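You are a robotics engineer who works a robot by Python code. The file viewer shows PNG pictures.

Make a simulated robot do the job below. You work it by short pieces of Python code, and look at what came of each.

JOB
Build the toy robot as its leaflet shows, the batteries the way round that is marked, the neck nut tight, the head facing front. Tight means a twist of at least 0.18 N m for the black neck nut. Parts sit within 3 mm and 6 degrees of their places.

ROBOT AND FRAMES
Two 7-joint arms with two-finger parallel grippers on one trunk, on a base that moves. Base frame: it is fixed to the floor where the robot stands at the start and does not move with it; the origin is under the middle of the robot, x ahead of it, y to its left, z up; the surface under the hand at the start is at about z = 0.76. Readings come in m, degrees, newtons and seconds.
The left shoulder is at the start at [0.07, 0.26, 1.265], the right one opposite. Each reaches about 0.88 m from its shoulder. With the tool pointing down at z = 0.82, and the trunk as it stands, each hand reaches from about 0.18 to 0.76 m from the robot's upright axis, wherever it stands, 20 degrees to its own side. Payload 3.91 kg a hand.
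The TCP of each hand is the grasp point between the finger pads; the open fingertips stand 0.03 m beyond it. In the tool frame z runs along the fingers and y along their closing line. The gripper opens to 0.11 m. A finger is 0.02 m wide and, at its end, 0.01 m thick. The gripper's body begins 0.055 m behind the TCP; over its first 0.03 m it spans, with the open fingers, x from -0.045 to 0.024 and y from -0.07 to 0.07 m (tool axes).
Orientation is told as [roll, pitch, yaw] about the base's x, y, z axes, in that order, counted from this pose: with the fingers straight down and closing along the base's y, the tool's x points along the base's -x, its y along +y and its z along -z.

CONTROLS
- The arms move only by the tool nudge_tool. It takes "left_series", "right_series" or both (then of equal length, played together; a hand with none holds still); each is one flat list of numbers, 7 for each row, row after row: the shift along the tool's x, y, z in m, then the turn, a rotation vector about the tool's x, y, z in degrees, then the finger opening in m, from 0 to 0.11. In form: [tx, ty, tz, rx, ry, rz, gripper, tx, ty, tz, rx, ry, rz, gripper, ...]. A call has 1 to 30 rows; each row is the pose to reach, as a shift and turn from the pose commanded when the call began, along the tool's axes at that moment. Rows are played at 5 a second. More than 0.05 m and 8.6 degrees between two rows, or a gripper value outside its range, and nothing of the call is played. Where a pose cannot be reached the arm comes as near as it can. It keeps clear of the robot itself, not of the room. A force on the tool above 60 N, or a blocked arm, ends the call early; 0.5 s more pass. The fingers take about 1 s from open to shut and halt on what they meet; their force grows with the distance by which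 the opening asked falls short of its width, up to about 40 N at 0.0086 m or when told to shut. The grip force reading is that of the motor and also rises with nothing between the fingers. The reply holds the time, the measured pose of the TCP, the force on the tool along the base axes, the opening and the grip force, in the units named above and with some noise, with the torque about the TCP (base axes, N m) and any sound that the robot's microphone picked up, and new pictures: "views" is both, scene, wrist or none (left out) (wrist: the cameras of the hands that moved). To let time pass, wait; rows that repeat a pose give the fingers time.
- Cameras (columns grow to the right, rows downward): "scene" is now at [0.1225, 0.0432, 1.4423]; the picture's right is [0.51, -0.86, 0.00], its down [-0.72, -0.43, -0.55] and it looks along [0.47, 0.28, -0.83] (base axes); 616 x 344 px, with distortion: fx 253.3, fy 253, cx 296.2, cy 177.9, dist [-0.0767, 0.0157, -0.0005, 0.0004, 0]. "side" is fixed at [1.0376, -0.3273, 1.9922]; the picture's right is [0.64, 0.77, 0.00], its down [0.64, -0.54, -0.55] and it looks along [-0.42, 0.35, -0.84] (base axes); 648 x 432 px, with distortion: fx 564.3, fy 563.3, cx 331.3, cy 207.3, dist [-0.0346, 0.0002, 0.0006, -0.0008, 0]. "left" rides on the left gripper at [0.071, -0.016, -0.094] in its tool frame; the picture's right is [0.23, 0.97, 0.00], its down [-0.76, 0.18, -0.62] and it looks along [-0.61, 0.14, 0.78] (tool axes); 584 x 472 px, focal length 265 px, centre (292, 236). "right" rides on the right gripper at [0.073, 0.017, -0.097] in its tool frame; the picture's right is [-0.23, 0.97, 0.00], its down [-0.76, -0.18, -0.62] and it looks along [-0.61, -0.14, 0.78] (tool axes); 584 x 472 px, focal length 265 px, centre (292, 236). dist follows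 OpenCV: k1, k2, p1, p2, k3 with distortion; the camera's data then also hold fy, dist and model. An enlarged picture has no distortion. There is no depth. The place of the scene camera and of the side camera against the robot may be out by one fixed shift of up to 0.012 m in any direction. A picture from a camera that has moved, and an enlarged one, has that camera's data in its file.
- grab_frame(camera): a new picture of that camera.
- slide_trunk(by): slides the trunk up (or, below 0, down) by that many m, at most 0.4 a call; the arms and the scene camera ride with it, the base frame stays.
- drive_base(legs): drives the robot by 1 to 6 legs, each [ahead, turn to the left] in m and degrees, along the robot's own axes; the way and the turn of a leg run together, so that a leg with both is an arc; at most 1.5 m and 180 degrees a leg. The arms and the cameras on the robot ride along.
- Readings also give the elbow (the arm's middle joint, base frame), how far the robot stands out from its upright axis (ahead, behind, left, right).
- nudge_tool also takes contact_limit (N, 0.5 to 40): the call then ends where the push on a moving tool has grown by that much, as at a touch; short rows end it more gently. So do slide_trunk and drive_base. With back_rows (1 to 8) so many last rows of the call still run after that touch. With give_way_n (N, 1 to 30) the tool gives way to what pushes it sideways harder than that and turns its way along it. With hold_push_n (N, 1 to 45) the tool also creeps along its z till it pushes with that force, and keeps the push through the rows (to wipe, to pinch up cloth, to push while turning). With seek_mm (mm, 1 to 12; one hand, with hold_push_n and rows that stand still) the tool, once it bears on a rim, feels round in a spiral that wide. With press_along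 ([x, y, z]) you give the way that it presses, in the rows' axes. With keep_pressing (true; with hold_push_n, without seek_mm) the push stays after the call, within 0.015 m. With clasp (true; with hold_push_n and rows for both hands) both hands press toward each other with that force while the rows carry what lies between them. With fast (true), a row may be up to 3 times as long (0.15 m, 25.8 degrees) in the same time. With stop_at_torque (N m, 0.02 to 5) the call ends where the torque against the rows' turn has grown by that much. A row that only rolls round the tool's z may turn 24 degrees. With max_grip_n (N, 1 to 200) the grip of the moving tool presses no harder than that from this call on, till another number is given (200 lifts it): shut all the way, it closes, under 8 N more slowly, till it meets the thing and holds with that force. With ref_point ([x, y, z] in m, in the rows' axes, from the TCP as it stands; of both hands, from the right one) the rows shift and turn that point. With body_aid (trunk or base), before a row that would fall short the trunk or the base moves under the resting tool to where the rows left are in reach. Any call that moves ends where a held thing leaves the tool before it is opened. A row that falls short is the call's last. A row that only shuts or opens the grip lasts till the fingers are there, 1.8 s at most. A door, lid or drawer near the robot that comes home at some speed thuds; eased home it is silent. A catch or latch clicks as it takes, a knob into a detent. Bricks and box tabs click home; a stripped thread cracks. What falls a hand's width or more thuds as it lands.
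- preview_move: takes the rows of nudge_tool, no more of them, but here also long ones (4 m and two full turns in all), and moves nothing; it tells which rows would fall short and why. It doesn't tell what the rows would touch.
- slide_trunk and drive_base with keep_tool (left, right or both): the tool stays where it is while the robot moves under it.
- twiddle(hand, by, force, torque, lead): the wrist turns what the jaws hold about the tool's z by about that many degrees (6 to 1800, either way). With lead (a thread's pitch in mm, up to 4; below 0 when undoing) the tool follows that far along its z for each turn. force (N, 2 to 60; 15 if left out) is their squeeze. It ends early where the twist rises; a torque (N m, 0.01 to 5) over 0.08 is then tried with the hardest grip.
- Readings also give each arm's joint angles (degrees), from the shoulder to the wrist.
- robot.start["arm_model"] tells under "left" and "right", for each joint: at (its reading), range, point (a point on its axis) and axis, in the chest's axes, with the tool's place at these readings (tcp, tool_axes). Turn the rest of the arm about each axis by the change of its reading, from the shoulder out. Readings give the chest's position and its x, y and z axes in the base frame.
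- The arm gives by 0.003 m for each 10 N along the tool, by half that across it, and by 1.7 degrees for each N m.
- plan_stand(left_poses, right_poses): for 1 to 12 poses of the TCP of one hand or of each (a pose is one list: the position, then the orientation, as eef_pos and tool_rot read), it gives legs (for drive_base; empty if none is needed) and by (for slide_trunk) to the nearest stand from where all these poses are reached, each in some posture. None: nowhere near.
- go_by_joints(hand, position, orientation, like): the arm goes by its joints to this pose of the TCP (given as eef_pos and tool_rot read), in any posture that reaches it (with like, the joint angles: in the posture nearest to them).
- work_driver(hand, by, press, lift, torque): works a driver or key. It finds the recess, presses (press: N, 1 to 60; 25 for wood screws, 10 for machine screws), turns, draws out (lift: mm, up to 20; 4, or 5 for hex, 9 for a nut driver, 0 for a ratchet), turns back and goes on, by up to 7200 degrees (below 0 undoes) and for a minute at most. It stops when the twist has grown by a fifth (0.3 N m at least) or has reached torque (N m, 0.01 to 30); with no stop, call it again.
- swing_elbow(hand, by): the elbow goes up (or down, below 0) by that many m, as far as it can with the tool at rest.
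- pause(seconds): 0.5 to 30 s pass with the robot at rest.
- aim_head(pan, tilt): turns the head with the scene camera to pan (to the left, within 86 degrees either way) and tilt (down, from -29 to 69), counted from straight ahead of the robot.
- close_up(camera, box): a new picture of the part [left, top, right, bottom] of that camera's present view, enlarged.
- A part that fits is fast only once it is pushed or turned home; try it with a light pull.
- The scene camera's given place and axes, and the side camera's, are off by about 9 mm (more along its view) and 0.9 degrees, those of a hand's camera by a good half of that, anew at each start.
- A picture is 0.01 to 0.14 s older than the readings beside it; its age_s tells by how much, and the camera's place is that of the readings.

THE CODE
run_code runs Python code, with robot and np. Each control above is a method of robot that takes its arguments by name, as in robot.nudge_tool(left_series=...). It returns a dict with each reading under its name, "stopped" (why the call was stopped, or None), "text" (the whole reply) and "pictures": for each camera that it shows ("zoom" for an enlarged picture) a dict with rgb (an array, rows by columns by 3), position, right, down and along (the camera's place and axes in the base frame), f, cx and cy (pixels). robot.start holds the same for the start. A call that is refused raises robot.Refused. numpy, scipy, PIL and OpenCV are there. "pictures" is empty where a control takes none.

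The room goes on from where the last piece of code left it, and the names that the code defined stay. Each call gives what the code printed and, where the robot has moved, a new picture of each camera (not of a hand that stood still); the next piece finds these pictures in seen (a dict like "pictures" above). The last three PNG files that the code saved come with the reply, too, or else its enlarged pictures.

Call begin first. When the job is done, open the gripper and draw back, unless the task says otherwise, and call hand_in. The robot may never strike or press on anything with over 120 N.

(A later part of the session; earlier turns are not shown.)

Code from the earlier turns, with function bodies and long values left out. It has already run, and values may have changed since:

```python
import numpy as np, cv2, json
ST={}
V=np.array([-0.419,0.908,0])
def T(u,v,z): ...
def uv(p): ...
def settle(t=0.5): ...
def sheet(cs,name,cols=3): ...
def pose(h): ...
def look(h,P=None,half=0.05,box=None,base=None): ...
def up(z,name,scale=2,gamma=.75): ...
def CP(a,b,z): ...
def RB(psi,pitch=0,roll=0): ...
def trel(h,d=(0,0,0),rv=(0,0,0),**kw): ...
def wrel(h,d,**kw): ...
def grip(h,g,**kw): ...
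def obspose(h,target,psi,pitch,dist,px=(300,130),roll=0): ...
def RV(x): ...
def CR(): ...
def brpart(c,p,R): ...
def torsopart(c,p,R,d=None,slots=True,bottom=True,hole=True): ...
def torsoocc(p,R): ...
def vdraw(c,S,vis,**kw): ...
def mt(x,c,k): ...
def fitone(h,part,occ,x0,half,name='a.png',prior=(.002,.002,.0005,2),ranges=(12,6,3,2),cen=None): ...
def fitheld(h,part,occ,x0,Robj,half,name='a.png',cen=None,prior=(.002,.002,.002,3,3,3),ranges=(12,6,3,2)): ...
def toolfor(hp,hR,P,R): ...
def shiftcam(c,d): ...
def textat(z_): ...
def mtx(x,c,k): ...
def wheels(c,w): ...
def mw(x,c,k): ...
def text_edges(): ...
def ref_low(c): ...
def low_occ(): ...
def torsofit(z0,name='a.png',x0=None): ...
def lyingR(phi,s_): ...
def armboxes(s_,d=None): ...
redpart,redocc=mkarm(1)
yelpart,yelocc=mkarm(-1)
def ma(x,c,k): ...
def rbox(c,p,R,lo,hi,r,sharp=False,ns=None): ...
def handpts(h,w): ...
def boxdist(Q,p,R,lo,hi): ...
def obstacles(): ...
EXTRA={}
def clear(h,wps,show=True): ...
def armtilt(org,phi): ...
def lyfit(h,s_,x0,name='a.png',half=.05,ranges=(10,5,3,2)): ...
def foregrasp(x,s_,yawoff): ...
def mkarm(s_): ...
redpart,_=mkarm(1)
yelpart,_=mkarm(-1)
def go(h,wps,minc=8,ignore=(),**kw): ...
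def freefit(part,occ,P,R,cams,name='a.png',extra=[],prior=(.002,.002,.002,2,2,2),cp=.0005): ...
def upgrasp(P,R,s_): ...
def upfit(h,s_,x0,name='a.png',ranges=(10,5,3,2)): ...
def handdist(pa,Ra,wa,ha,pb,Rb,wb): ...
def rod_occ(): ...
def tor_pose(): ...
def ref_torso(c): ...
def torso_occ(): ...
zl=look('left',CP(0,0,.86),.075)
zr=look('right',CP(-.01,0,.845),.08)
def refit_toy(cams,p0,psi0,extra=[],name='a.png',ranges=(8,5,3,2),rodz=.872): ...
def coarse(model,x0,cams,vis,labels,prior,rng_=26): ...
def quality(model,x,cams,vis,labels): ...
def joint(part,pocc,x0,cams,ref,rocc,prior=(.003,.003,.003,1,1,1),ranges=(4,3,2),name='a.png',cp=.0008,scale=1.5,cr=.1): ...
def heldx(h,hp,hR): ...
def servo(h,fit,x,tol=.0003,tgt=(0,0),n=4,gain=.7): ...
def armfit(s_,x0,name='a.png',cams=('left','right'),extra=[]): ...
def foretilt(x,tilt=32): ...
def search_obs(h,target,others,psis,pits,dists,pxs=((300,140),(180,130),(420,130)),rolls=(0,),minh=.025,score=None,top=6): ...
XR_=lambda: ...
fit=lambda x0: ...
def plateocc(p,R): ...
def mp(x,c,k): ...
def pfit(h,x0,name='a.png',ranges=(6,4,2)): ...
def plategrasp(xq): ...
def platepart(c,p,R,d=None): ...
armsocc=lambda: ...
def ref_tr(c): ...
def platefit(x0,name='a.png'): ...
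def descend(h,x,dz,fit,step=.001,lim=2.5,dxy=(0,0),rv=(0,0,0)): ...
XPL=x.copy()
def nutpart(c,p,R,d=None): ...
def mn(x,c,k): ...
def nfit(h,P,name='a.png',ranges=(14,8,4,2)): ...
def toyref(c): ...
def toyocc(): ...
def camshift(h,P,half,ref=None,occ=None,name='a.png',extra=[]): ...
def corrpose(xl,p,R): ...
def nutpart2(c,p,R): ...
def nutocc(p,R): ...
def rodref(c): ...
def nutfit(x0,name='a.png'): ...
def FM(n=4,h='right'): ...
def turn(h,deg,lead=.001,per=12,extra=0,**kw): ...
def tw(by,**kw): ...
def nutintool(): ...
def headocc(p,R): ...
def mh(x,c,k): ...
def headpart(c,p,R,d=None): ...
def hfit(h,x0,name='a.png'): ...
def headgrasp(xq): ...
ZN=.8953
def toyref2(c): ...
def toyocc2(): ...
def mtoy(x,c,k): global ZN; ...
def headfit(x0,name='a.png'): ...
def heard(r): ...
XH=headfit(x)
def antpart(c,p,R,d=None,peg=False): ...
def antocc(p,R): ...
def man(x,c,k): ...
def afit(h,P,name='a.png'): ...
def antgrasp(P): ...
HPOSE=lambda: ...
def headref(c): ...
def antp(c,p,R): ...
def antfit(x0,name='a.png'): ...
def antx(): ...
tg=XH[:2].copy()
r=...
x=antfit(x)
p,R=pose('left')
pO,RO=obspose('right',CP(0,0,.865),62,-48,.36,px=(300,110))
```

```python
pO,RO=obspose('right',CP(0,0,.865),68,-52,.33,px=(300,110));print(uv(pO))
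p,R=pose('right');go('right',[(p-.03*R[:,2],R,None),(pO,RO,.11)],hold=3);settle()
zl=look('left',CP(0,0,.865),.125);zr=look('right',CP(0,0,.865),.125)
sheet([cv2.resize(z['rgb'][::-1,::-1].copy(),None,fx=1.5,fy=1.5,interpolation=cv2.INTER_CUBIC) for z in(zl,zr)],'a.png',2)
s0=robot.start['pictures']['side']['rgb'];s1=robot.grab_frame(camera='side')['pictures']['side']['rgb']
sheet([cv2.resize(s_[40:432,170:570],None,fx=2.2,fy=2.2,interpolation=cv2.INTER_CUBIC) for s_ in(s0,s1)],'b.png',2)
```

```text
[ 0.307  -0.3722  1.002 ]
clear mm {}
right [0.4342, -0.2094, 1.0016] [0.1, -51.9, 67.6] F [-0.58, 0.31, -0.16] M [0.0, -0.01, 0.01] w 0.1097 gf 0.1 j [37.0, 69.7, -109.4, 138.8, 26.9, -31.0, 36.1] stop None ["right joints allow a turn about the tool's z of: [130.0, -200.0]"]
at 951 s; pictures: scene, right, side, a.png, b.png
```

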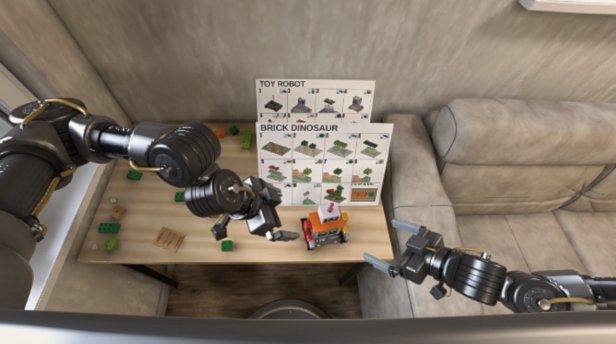

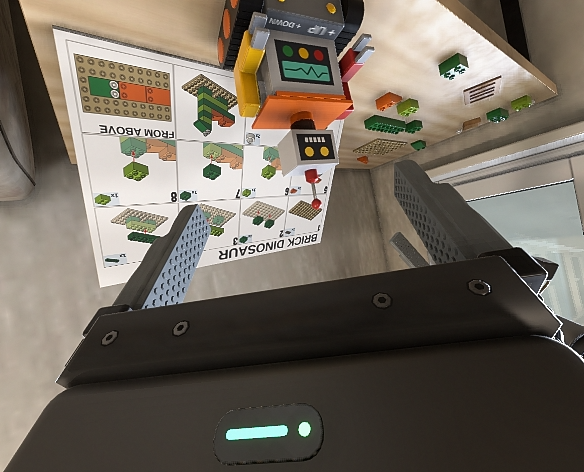

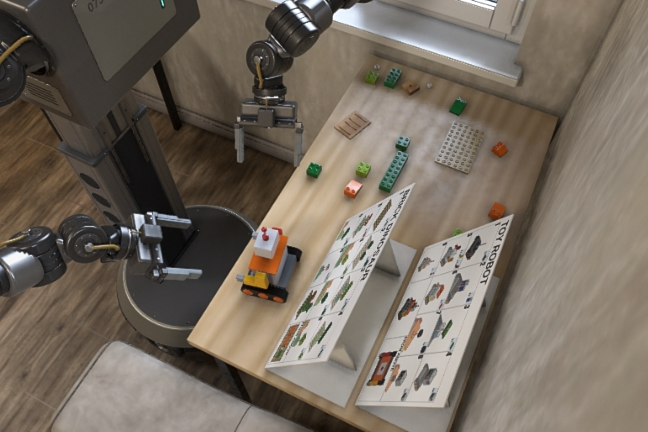

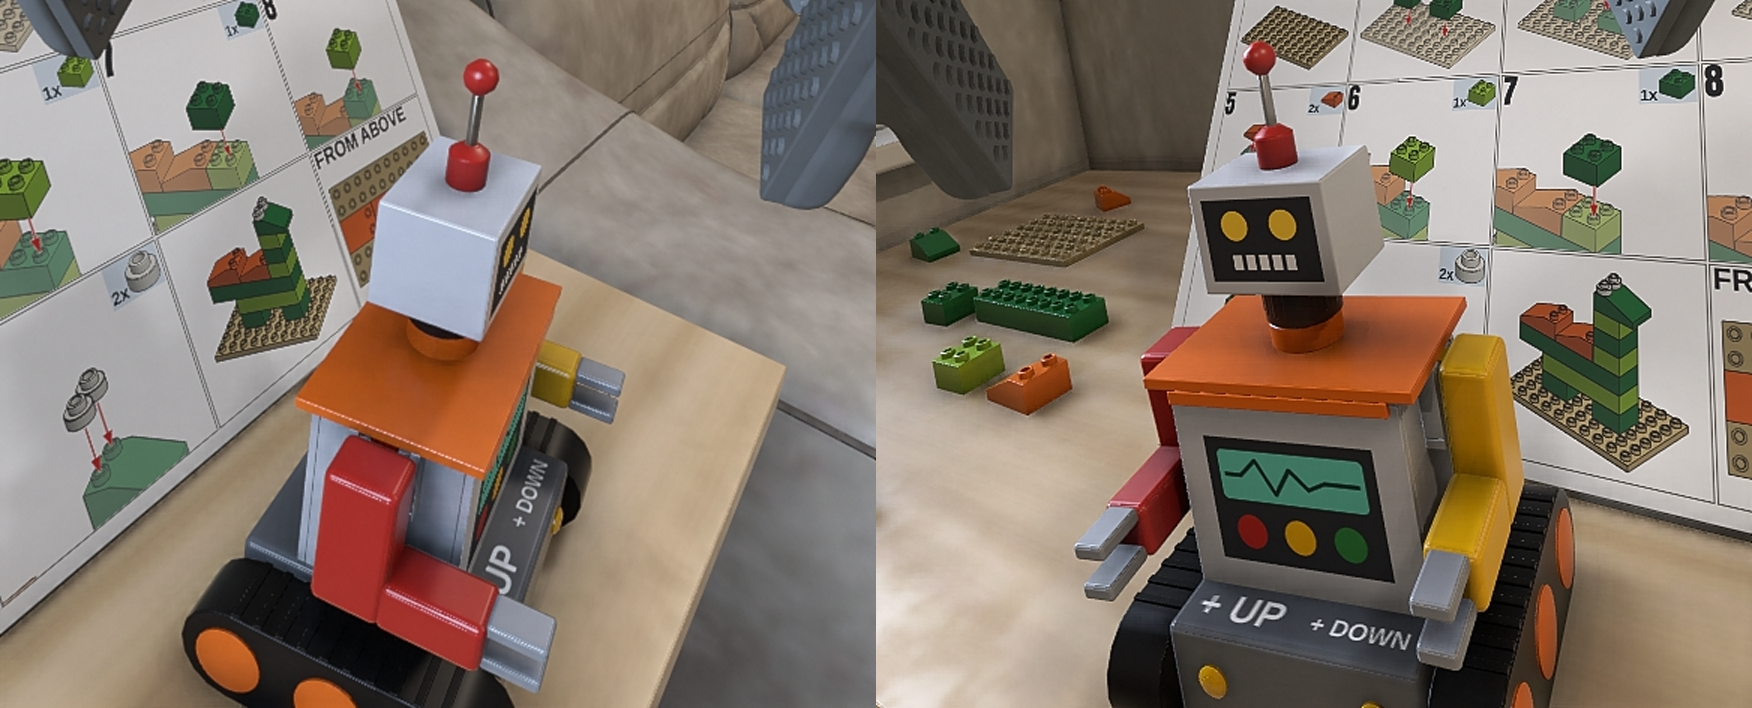

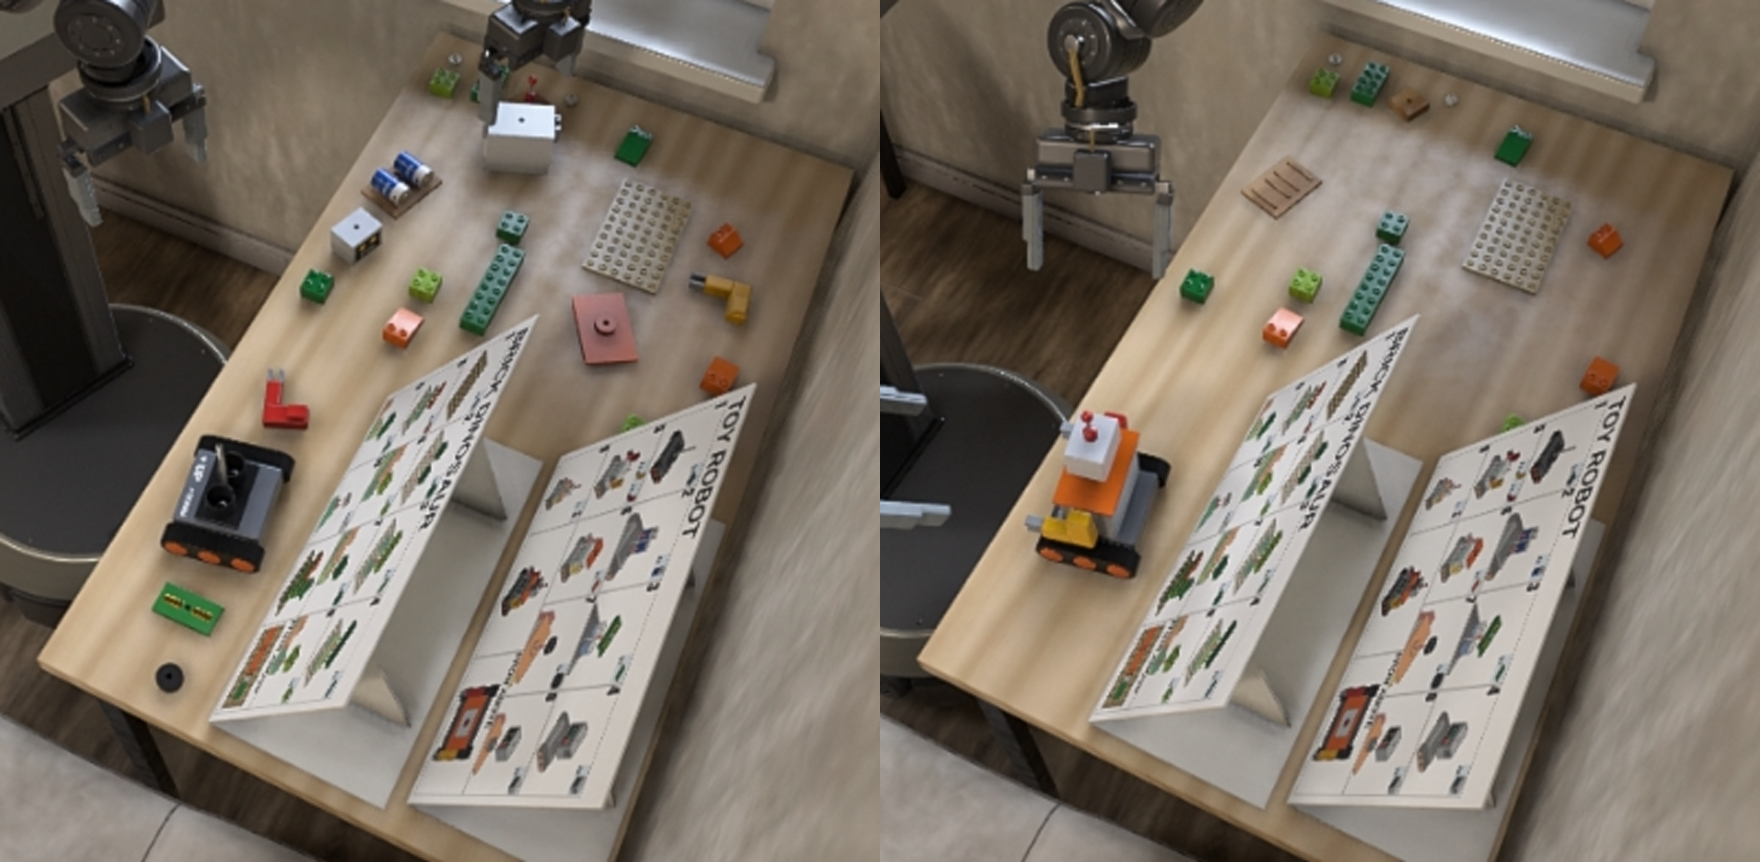

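```python
def allocc(skip):
    o=torso_occ()+plateocc(CP(*XPL[:3]),CR()@RV(XPL[3:6]))+nutocc(CP(0,0,ZN),np.eye(3))
    if skip!='head': o+=headocc(*HPOSE())
    if skip!='red': o+=redocc(CP(-.001,.0424,.8685),CR())
    if skip!='yel': o+=yelocc(CP(.0005,-.0424,.8685),CR())
    return o
cams=[look('left',CP(-.015,.03,.85),.07),look('right',CP(-.015,0,.85),.085)]
print('red');xr=joint(redpart,redocc,np.r_[-.0007,.0425,.8685,0,-1.2,.8],cams,toyref2,allocc('red'),prior=(.002,.002,.002,3,3,3),ranges=(7,5,3,2),name='a.png')
cams=[look('left',CP(-.015,0,.85),.085),look('right',CP(-.015,-.03,.85),.07)]
print('yellow');xy_=joint(yelpart,yelocc,np.r_[.0007,-.0425,.8685,1,-1.2,.8],cams,toyref2,allocc('yel'),prior=(.002,.002,.002,3,3,3),ranges=(7,5,3,2),name='b.png')
cams=[look('left',CP(0,0,.895),.07),look('right',CP(0,0,.895),.07)]
print('head');xh_=joint(headpart,headocc,XH,cams,toyref2,allocc('head'),name='c.png')
```

```text
red
pose mm [ -1.09  42.06 868.46] deg [-0.26 -2.16  1.44] cam [[0.5, -1.0, -0.4], [0.2, 0.1, -0.7]] q [0.96, 0.98, 0.98, 0.99]
yellow
pose mm [ -0.16 -42.63 868.74] deg [ 1.97 -1.88  0.25] cam [[0.5, -1.0, -0.4], [0.2, 0.1, -0.7]] q [0.97, 0.9, 0.97, 0.97]
head
pose mm [  0.09   0.13 934.37] deg [ 0.11 -0.13  0.48] cam [[0.4, -1.0, -0.4], [0.2, 0.1, -0.7]] q [0.95, 0.85, 0.96, 0.8]
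at 951 s; pictures: a.png, b.png, c.png
```

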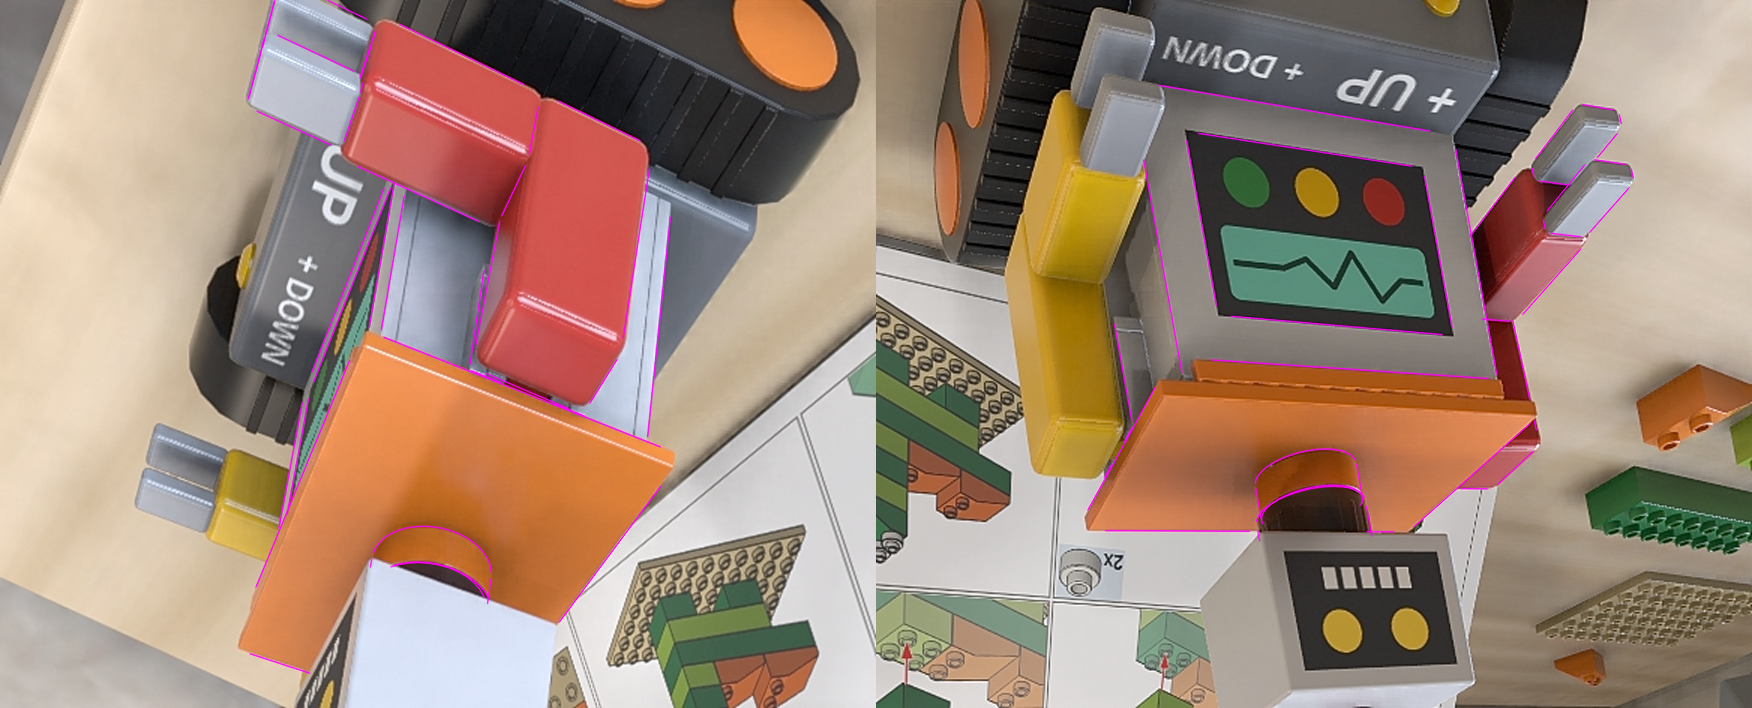

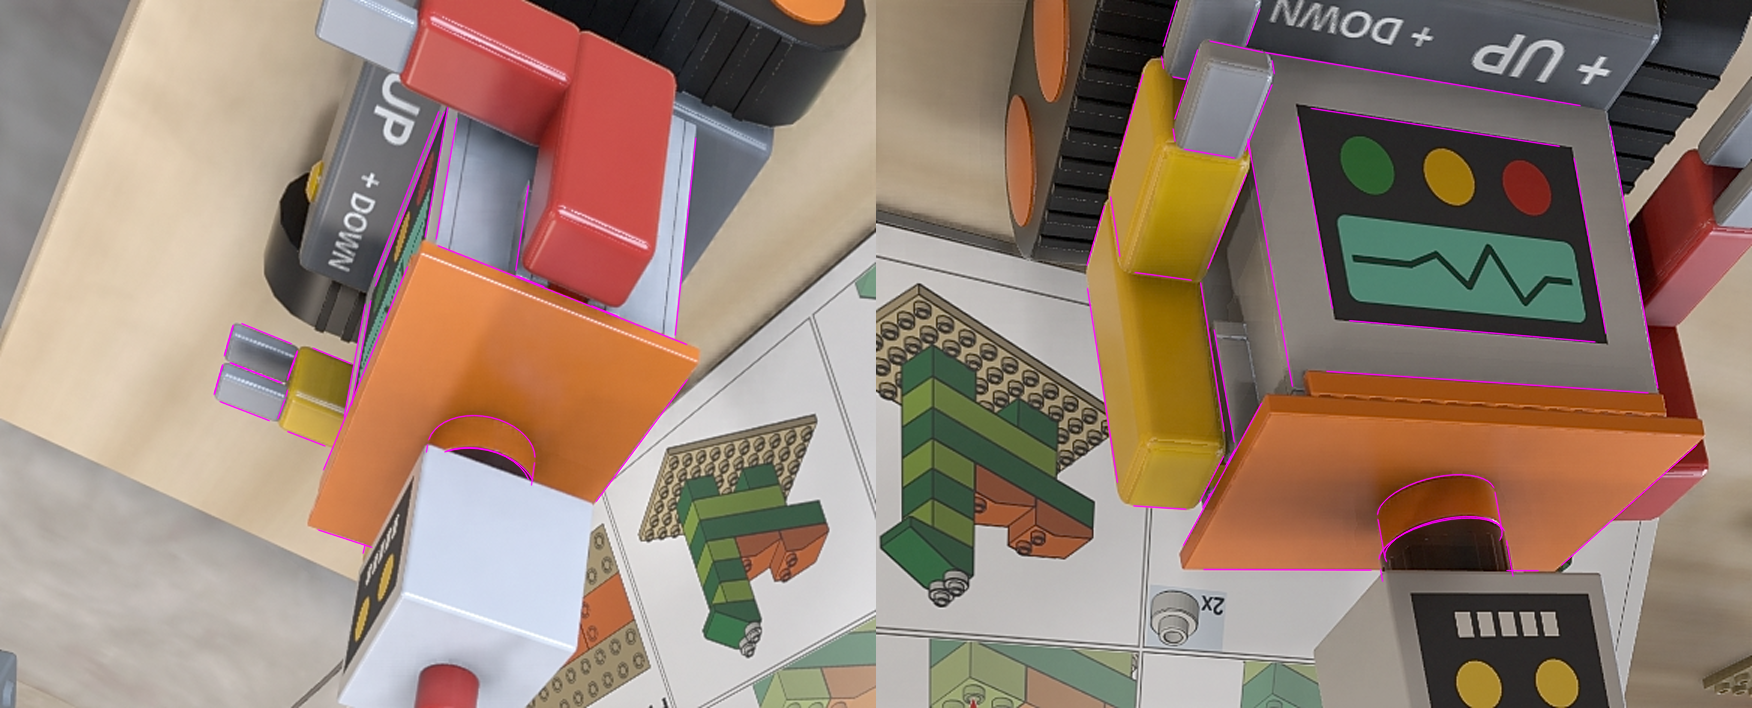

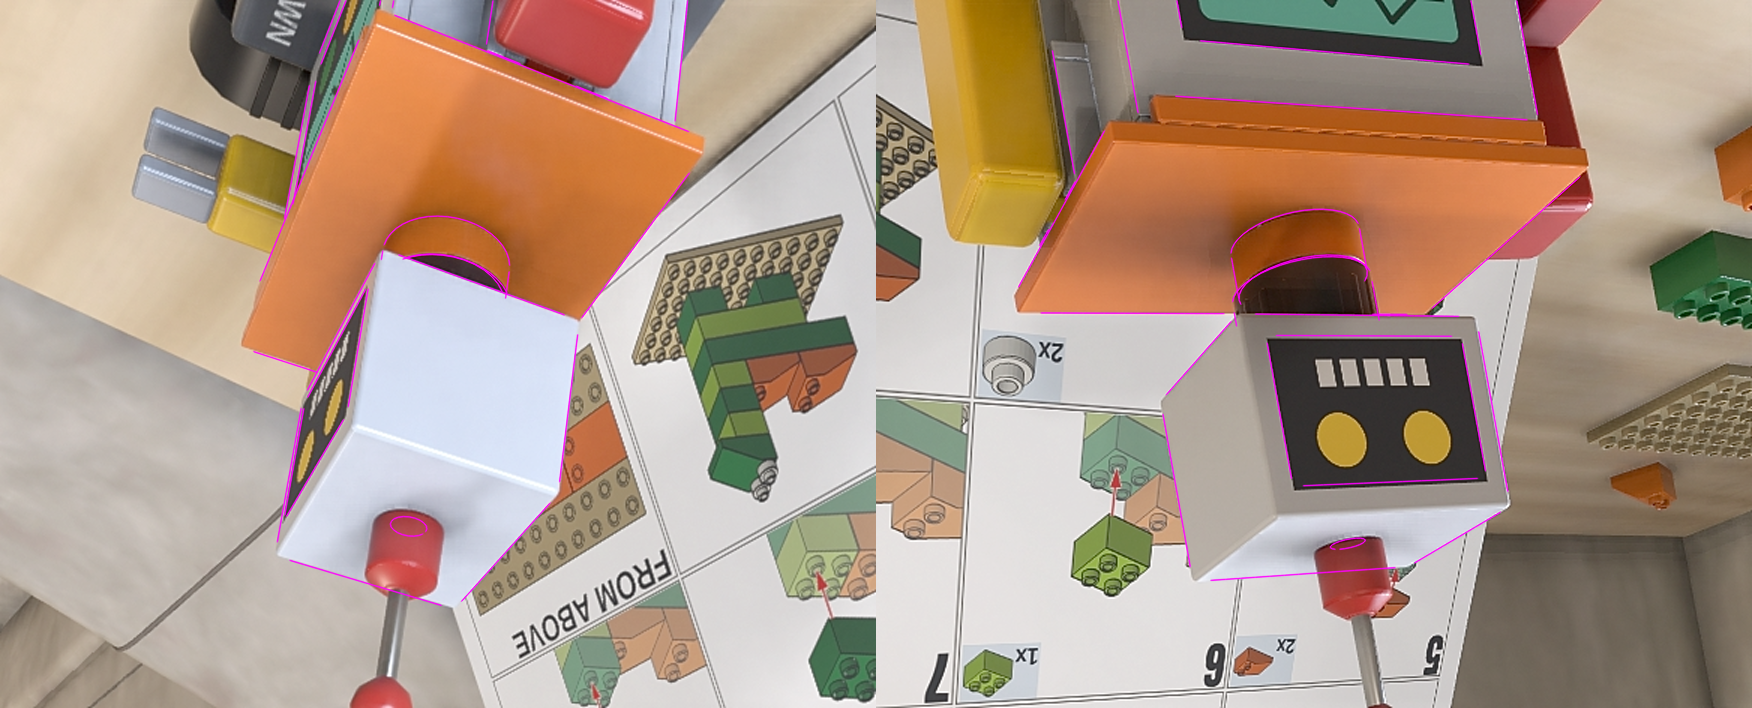

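```python
p,R=pose('left');go('left',[(T(.40,.08,1.08),RB(-45,-20),.11)]);settle()
p,R=pose('right');go('right',[(T(.36,-.50,1.06),RB(75,-30),.11)]);settle(2)
z=look('scene',CP(0,0,.86),.13);up(z,'a.png',scale=1.8,gamma=.9)
```

```text
clear mm {}
left [0.3304, 0.2401, 1.0793] [0.0, -20.1, -45.3] F [-0.2, -0.2, -0.4] M [0.05, 0.0, -0.03] w 0.1098 gf 0.0 j [81.5, 52.8, -92.9, 136.1, -66.8, -15.1, 100.6] stop None ["left joints allow a turn about the tool's z of: [270.0, -70.0]"]
clear mm {}
right [0.536, -0.302, 1.0615] [0.0, -29.9, 75.0] F [0.9, 0.2, 0.7] M [0.04, 0.03, 0.01] w 0.1097 gf 0.1 j [74.0, 82.6, -97.6, 133.4, -43.0, -13.2, 77.9] stop None ["right joints allow a turn about the tool's z of: [90.0, -250.0]"]
at 957 s; pictures: scene, right, left, side, a.png
```

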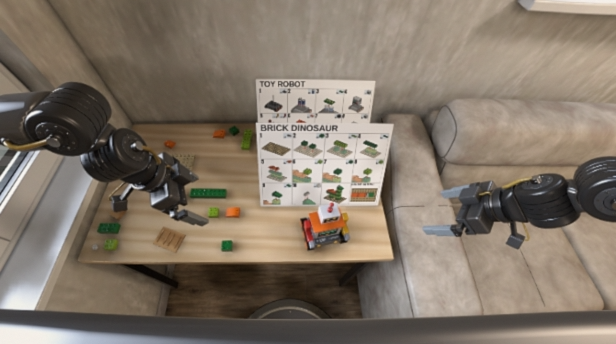

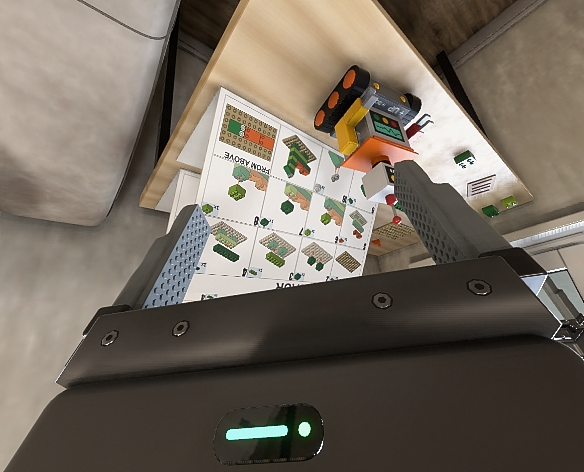

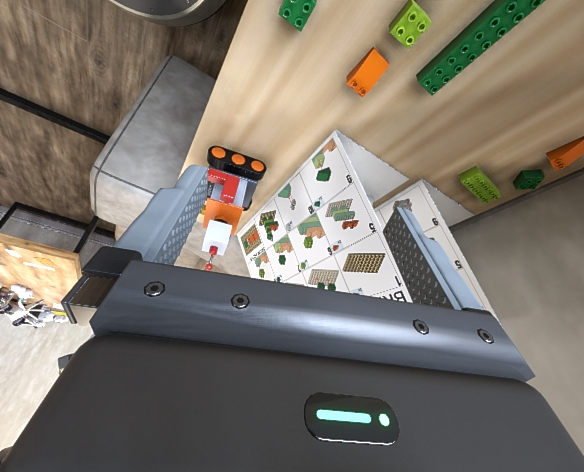

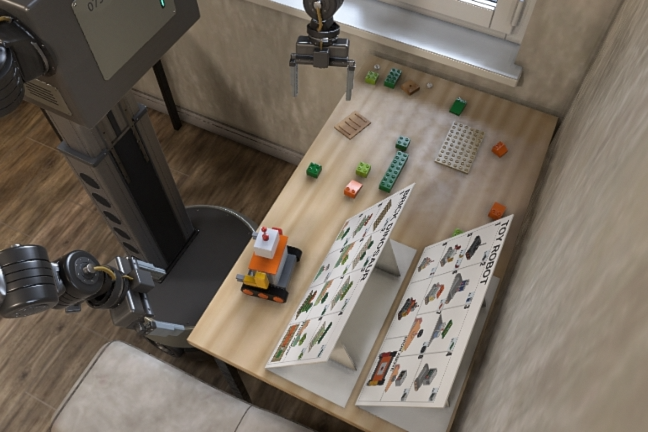

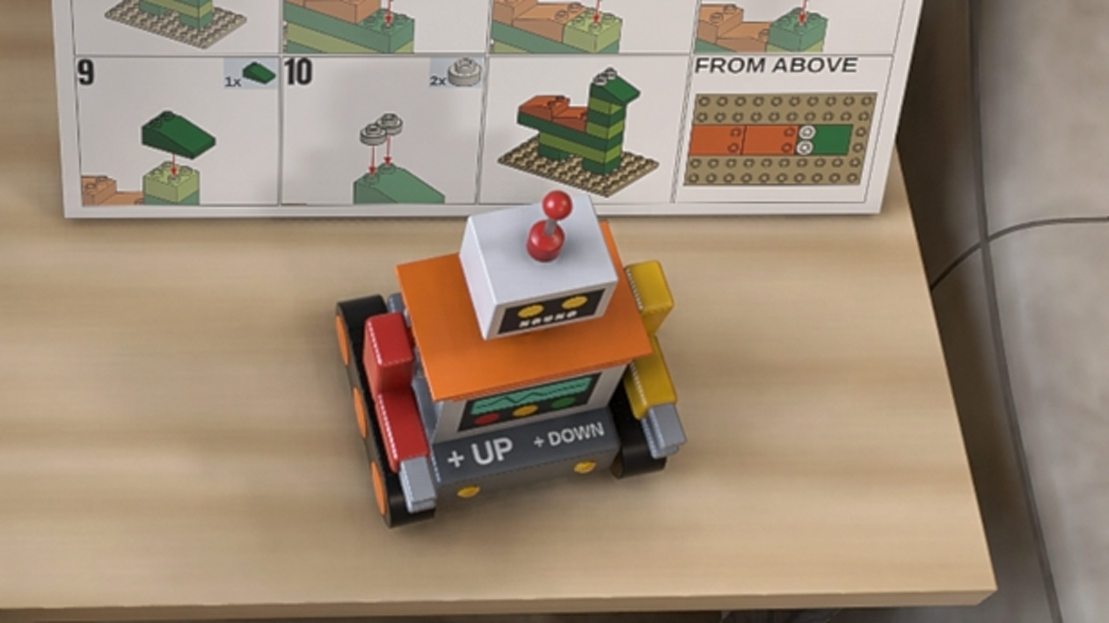

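Request:
hand_in()

```text
Handed in.
```

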